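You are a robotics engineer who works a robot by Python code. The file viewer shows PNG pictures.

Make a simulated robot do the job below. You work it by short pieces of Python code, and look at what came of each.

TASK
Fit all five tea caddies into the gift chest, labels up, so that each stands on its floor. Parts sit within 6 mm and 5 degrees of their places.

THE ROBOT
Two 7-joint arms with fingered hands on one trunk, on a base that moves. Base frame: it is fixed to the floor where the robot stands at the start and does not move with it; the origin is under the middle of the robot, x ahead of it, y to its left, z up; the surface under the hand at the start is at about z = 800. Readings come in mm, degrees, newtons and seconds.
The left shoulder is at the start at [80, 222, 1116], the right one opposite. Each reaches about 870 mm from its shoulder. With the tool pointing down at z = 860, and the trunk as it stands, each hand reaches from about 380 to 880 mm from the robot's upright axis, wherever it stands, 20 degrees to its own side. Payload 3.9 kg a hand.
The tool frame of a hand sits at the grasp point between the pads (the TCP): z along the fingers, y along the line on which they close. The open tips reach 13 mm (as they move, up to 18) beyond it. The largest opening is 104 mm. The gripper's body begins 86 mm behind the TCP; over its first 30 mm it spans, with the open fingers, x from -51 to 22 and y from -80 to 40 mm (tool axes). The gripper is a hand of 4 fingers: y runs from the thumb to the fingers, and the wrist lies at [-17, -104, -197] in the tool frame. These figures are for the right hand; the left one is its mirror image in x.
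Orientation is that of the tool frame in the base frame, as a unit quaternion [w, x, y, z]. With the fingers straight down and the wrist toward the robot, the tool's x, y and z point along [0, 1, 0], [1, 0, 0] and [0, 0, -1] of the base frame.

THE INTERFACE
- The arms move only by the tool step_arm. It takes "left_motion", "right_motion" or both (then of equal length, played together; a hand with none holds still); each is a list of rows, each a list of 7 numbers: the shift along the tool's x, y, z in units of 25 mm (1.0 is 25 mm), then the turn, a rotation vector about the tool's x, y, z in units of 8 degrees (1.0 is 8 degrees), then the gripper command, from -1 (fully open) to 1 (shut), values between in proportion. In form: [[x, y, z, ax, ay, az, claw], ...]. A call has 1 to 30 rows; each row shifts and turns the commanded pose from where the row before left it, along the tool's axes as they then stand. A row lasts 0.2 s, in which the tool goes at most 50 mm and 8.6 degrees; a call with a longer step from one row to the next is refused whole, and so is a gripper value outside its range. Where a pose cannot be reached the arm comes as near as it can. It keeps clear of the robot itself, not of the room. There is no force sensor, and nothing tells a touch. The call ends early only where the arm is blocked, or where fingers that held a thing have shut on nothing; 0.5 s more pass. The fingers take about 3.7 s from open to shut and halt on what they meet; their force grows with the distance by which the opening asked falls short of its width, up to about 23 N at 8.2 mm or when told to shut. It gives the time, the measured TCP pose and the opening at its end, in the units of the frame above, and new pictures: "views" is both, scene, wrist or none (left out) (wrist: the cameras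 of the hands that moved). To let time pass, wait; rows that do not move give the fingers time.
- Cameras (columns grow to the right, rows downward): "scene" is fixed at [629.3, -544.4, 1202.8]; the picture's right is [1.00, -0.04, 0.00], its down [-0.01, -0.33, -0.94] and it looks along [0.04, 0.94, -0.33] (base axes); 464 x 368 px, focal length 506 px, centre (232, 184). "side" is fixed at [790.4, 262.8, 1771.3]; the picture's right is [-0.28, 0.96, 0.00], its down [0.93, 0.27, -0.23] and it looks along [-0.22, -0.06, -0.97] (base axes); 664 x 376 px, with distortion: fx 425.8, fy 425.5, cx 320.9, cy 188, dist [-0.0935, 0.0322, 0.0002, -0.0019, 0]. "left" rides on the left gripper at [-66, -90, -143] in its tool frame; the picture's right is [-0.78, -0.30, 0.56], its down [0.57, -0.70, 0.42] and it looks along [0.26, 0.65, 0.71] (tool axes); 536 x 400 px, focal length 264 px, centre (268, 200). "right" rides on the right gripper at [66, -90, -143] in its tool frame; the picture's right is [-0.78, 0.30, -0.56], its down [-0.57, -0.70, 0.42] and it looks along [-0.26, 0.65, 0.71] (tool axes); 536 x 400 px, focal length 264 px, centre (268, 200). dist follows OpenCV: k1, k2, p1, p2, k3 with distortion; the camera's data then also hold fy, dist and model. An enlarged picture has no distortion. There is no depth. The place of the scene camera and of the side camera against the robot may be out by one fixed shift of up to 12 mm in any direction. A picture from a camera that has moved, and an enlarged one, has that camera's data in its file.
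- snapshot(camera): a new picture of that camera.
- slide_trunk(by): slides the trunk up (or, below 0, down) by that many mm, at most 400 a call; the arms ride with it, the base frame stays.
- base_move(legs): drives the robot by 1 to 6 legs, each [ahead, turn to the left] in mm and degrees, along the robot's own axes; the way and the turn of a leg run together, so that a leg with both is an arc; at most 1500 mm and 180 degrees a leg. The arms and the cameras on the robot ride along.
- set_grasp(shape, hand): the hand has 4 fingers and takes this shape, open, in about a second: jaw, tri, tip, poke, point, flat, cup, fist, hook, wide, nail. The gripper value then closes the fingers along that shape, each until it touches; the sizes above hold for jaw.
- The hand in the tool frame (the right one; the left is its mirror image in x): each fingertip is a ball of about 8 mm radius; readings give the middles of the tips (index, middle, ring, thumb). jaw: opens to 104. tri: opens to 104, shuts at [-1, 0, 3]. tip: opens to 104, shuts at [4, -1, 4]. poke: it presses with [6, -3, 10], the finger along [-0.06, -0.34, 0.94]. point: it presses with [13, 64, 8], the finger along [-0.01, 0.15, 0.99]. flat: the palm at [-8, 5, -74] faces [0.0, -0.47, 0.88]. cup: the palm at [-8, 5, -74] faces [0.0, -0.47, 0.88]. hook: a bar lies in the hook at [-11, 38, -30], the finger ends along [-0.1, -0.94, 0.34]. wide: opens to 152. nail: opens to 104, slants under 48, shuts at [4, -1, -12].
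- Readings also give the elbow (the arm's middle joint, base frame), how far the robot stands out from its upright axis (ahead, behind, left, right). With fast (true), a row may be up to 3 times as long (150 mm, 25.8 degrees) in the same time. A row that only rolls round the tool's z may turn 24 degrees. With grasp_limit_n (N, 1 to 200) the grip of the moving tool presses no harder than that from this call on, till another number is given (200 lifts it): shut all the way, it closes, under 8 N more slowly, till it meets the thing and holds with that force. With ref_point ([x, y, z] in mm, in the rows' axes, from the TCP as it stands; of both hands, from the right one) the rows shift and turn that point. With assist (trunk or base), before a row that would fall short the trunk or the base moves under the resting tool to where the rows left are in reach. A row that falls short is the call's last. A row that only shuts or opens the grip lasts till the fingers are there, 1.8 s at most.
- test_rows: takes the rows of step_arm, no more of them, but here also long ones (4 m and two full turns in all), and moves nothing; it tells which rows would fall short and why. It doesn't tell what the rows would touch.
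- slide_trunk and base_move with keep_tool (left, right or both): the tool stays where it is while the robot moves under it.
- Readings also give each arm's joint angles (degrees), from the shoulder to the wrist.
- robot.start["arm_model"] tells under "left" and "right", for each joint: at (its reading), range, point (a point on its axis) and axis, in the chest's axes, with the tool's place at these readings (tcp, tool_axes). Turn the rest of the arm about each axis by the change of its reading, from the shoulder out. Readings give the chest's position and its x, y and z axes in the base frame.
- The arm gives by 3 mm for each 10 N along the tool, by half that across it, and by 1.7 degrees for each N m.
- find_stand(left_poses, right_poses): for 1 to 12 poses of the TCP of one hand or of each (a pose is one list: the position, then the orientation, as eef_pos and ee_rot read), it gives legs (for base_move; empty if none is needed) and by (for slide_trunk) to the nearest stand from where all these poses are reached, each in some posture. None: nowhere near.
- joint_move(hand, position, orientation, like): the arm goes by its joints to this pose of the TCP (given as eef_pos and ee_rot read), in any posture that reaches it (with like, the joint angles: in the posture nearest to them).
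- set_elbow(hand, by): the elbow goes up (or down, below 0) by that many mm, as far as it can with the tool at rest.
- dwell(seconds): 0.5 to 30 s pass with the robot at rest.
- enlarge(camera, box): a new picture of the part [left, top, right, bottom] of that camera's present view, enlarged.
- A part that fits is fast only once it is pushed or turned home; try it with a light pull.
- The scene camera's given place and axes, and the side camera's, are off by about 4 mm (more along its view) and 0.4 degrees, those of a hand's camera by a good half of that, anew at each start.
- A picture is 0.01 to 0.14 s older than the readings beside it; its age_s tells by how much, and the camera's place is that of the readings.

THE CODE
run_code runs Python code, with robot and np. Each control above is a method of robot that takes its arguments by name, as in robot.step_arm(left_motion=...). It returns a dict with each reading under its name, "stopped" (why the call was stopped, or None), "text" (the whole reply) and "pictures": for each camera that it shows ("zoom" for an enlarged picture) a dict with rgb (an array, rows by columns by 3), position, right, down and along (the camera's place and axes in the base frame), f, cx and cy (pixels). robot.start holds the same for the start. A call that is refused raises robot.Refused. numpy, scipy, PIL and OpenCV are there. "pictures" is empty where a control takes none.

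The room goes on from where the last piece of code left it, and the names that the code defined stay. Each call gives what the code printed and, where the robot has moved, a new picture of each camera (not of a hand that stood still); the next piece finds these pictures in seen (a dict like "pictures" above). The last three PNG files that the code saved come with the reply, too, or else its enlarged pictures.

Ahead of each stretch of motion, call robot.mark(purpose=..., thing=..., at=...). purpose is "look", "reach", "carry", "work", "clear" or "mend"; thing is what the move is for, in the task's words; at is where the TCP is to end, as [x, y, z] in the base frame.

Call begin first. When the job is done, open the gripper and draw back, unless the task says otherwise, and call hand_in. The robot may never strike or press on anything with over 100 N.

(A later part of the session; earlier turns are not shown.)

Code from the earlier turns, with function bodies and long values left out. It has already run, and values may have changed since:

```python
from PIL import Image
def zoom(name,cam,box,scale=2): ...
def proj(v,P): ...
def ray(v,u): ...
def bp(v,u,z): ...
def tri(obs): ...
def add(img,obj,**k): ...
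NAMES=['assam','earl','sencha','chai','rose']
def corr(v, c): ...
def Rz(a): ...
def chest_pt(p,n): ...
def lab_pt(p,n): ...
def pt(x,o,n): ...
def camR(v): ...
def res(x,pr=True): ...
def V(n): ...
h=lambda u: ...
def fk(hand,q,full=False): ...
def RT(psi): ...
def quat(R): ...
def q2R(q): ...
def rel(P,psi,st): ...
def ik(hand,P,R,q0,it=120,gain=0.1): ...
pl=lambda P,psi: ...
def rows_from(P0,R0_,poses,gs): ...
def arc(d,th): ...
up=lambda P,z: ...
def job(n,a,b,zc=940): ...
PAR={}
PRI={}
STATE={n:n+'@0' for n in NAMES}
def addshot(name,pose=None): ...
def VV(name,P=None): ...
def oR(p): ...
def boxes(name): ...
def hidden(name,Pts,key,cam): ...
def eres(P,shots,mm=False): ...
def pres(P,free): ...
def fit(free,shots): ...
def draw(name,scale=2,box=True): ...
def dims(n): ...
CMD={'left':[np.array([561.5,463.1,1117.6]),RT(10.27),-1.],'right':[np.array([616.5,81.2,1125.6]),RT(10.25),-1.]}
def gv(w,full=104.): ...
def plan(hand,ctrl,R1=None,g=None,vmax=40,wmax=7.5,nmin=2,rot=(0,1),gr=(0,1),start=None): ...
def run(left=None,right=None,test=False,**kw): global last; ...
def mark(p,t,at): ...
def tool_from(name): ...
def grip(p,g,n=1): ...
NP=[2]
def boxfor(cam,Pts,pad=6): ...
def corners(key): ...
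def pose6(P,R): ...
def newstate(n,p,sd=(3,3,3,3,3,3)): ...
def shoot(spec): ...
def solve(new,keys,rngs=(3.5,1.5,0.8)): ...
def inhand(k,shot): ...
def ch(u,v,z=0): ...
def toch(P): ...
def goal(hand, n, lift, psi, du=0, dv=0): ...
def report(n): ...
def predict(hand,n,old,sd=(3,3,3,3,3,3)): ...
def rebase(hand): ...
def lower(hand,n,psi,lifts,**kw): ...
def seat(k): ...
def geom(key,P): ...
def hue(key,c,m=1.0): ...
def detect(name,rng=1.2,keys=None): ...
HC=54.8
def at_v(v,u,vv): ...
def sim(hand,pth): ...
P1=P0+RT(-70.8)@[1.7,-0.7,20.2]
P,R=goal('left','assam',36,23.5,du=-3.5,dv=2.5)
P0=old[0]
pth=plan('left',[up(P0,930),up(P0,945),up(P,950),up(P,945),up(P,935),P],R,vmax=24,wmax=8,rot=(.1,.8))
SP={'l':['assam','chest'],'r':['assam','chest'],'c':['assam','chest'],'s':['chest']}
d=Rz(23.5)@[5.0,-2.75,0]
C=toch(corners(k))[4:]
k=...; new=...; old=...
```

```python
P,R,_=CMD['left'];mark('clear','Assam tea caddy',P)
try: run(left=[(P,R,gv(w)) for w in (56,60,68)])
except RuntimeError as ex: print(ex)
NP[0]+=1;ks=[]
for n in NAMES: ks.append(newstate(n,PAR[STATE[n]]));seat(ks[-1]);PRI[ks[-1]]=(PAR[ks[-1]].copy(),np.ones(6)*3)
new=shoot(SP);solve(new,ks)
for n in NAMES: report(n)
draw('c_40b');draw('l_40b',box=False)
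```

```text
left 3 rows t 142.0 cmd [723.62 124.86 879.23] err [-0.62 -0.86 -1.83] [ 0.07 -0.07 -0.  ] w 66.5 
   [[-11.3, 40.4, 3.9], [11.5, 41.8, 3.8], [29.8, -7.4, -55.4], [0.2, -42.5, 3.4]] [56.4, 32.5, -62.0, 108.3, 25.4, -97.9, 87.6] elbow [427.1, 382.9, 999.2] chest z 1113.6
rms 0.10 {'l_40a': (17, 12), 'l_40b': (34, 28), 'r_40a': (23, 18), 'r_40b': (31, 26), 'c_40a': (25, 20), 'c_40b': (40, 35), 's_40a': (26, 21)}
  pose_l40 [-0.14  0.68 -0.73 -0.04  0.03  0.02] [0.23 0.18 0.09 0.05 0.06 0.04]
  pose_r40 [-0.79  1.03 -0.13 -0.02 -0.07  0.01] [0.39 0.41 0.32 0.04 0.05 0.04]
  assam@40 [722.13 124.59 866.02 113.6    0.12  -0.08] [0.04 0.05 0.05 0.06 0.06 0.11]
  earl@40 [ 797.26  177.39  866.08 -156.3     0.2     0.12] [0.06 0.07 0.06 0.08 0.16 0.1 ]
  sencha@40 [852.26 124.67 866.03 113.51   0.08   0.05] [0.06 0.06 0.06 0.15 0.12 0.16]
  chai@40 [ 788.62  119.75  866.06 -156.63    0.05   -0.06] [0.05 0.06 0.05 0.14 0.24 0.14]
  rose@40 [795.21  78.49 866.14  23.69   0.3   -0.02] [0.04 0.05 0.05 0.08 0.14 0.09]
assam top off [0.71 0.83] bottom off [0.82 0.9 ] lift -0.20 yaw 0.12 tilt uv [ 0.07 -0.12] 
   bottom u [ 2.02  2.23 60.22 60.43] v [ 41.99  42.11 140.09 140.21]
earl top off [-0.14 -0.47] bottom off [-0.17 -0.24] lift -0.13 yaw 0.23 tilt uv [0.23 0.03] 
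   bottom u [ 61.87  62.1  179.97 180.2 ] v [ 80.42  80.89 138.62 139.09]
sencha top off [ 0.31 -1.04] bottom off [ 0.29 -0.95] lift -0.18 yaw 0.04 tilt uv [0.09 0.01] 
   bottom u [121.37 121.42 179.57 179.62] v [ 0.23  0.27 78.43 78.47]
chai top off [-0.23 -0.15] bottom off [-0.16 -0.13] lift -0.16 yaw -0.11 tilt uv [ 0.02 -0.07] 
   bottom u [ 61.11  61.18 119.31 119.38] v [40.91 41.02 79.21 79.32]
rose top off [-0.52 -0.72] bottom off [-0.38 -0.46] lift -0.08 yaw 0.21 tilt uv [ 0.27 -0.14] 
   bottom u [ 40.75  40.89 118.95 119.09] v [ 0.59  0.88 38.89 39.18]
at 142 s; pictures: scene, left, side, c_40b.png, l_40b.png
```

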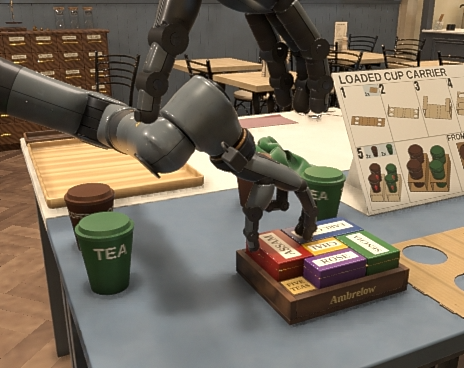

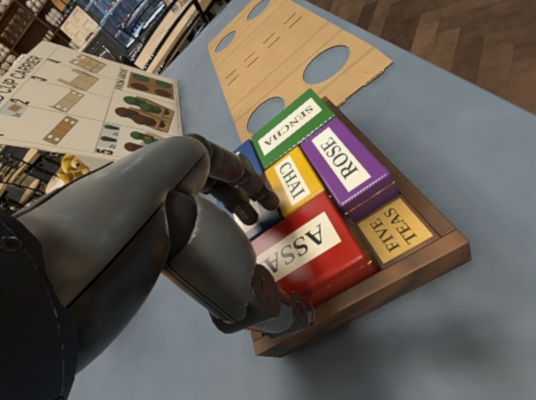

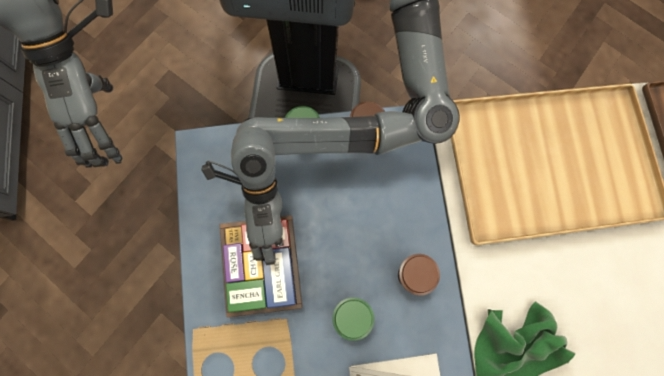

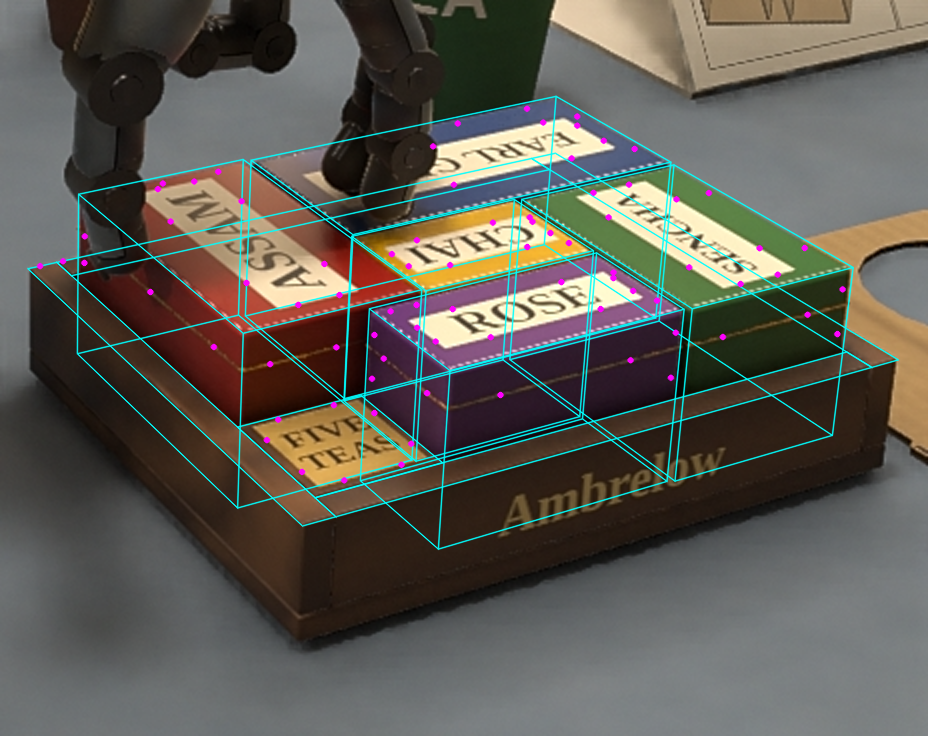

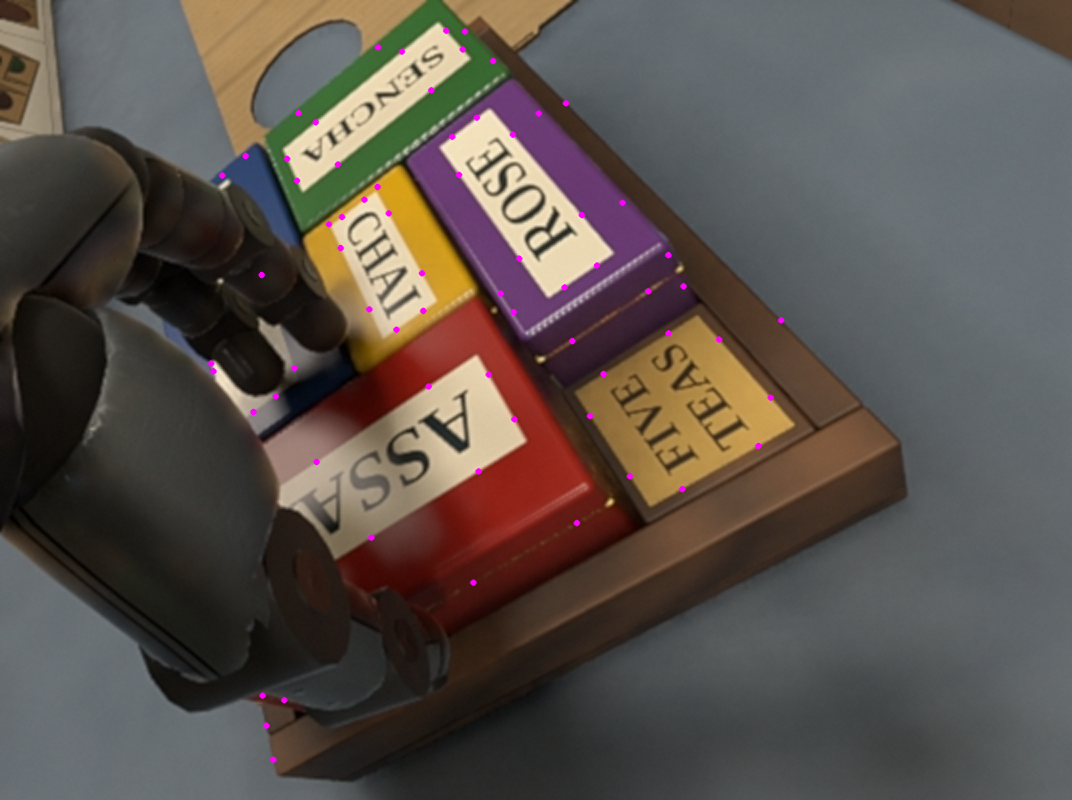

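```python
P0=CMD['left'][0];W=np.array([660,330,1030.]);mark('clear','gift chest',W)
run(left=plan('left',[up(P0,950),up(P0,1000),W],RT(-5),-1,vmax=36,rot=(.15,1),gr=(.05,.8)),test=True)
NP[0]+=1;ks=[newstate(n,PAR[STATE[n]]) for n in NAMES]
new=shoot({'l':['chest'],'r':['chest'],'c':['chest'],'s':['chest']});solve(new,ks)
for n in NAMES: report(n)
zoom('fin_s','side',[205,208,315,322]);zoom('fin_c','scene',[228,205,416,335])
a=robot.start['pictures']['side']['rgb'];b=robot.snapshot(camera='side')['pictures']['side']['rgb']
Image.fromarray(np.vstack([a,b])).save('cmp.png')
```

```text
left 11 rows t 144.6 cmd [ 660.  330. 1030.] err [-0.8  0.7  0.8] [ 0.08 -0.08 -0.11] w 103.9 
   [[-11.5, 59.2, 3.7], [10.6, 60.1, 4.4], [30.7, -7.0, -54.3], [-0.1, -59.4, 0.6]] [38.7, 67.9, -16.7, 125.6, 66.6, -86.3, 37.1] elbow [289.0, 513.5, 1057.5] chest z 1113.7
rms 0.17 {'l_41a': (36, 31), 'r_41a': (35, 30), 'c_41a': (41, 36), 's_41a': (27, 22)}
  pose_l41 [ 0.01  0.56  0.13 -0.08 -0.09  0.05] [0.34 0.38 0.29 0.05 0.05 0.04]
  pose_r41 [-0.46  1.1  -0.01 -0.01 -0.11  0.  ] [0.44 0.45 0.36 0.05 0.05 0.04]
  assam@41 [722.15 124.58 866.03 113.46   0.1   -0.19] [0.05 0.06 0.06 0.08 0.09 0.17]
  earl@41 [ 797.24  177.3   866.09 -156.26   -0.1    -0.1 ] [0.06 0.06 0.06 0.08 0.18 0.1 ]
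  sencha@41 [852.22 124.75 866.02 113.55   0.13   0.02] [0.05 0.06 0.06 0.13 0.11 0.16]
  chai@41 [ 788.6   119.77  866.07 -156.62   -0.01   -0.16] [0.06 0.05 0.06 0.19 0.36 0.2 ]
  rose@41 [795.26  78.58 866.06  23.57   0.23  -0.04] [0.05 0.05 0.05 0.11 0.2  0.11]
assam top off [0.73 0.81] bottom off [0.93 0.83] lift -0.19 yaw -0.02 tilt uv [ 0.02 -0.22] 
   bottom u [ 2.22  2.25 60.42 60.45] v [ 41.97  41.99 140.07 140.09]
earl top off [-0.2  -0.55] bottom off [-0.15 -0.68] lift -0.12 yaw 0.26 tilt uv [-0.14 -0.05] 
   bottom u [ 61.87  62.13 179.97 180.23] v [ 79.95  80.49 138.15 138.69]
sencha top off [ 0.3  -0.95] bottom off [ 0.33 -0.83] lift -0.19 yaw 0.08 tilt uv [ 0.13 -0.04] 
   bottom u [121.38 121.49 179.58 179.69] v [ 0.33  0.41 78.53 78.61]
chai top off [-0.24 -0.12] bottom off [-0.11 -0.19] lift -0.14 yaw -0.10 tilt uv [-0.07 -0.14] 
   bottom u [ 61.16  61.22 119.36 119.42] v [40.86 40.96 79.16 79.26]
rose top off [-0.44 -0.66] bottom off [-0.32 -0.47] lift -0.15 yaw 0.09 tilt uv [ 0.19 -0.13] 
   bottom u [ 40.85  40.91 119.05 119.11] v [ 0.67  0.79 38.96 39.09]
at 145 s; pictures: scene, left, side, fin_s.png, fin_c.png, cmp.png
```

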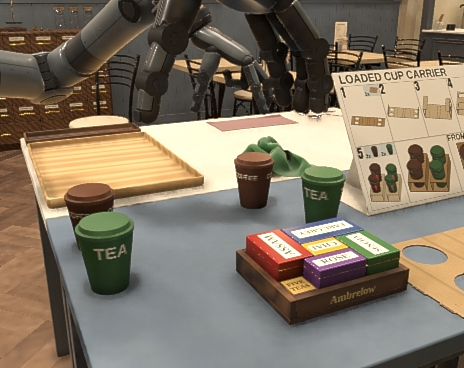

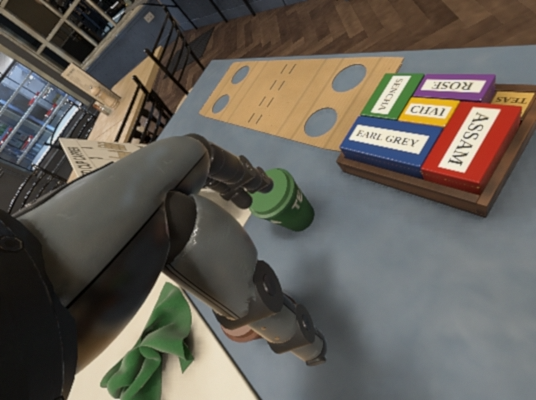

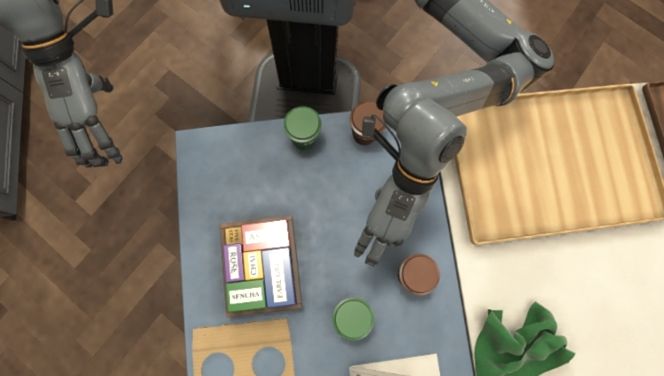

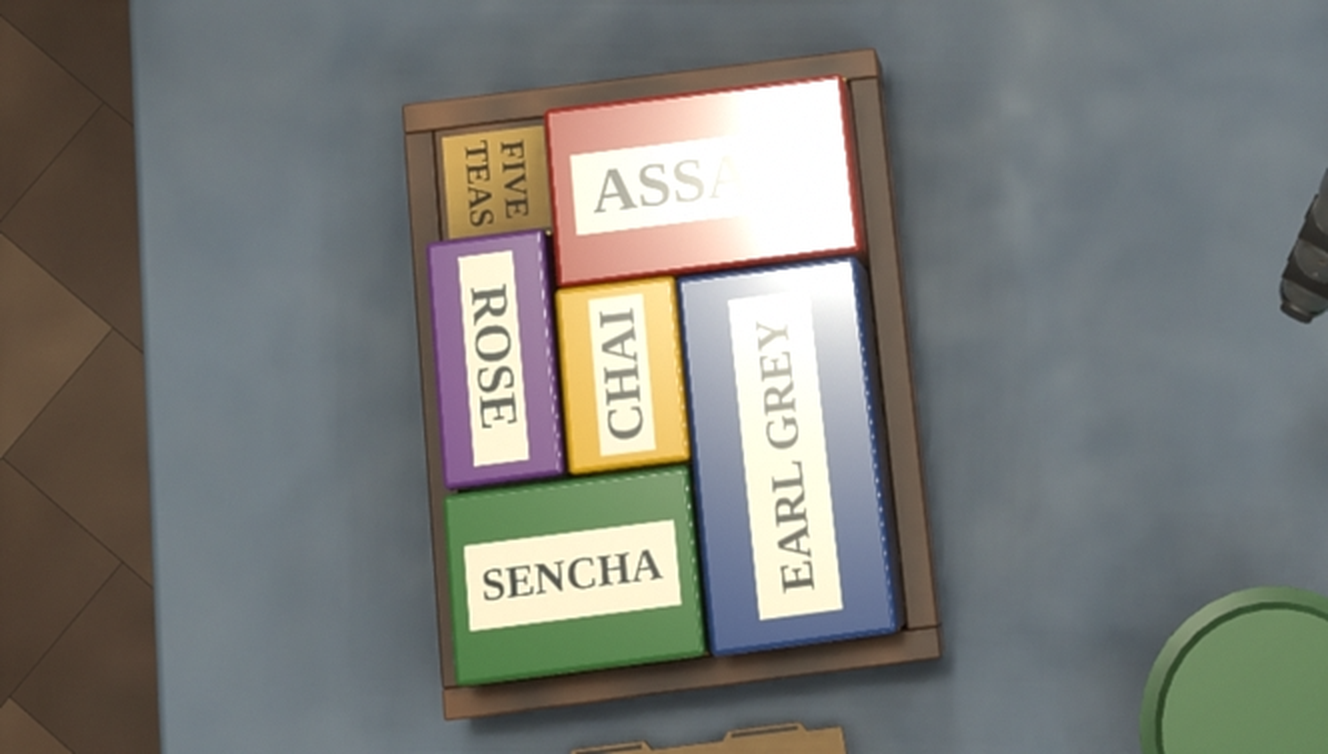

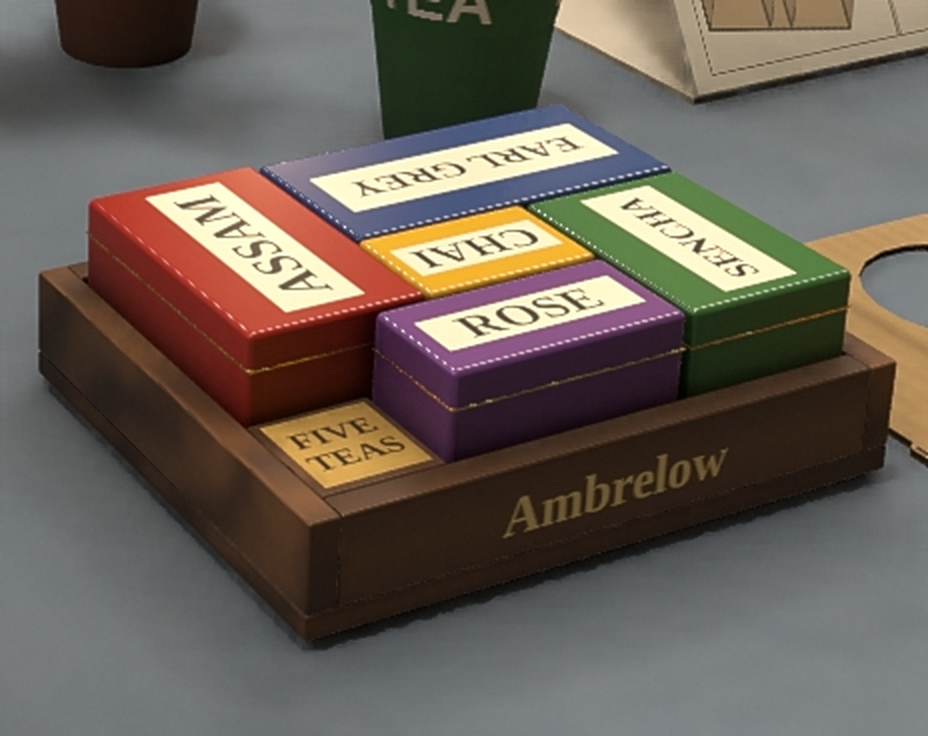

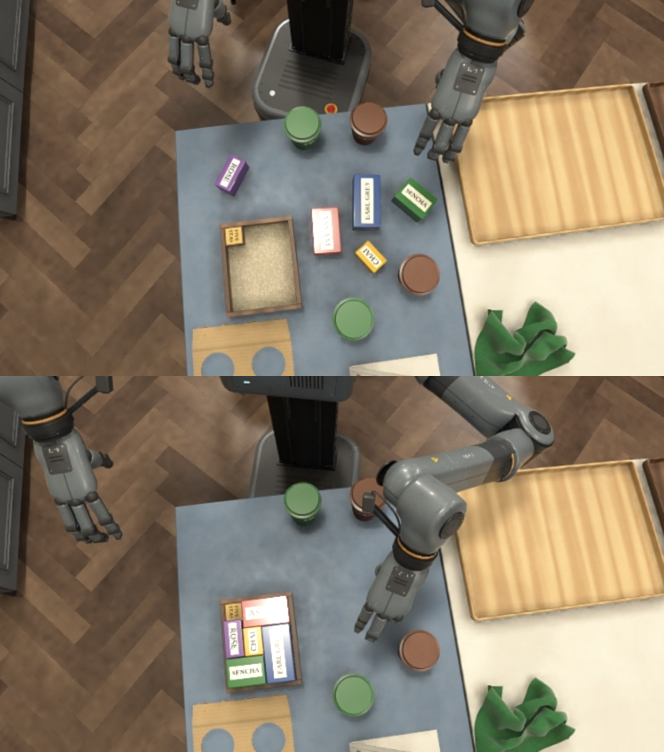

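Request:
hand_in()

```text
Handed in.
```

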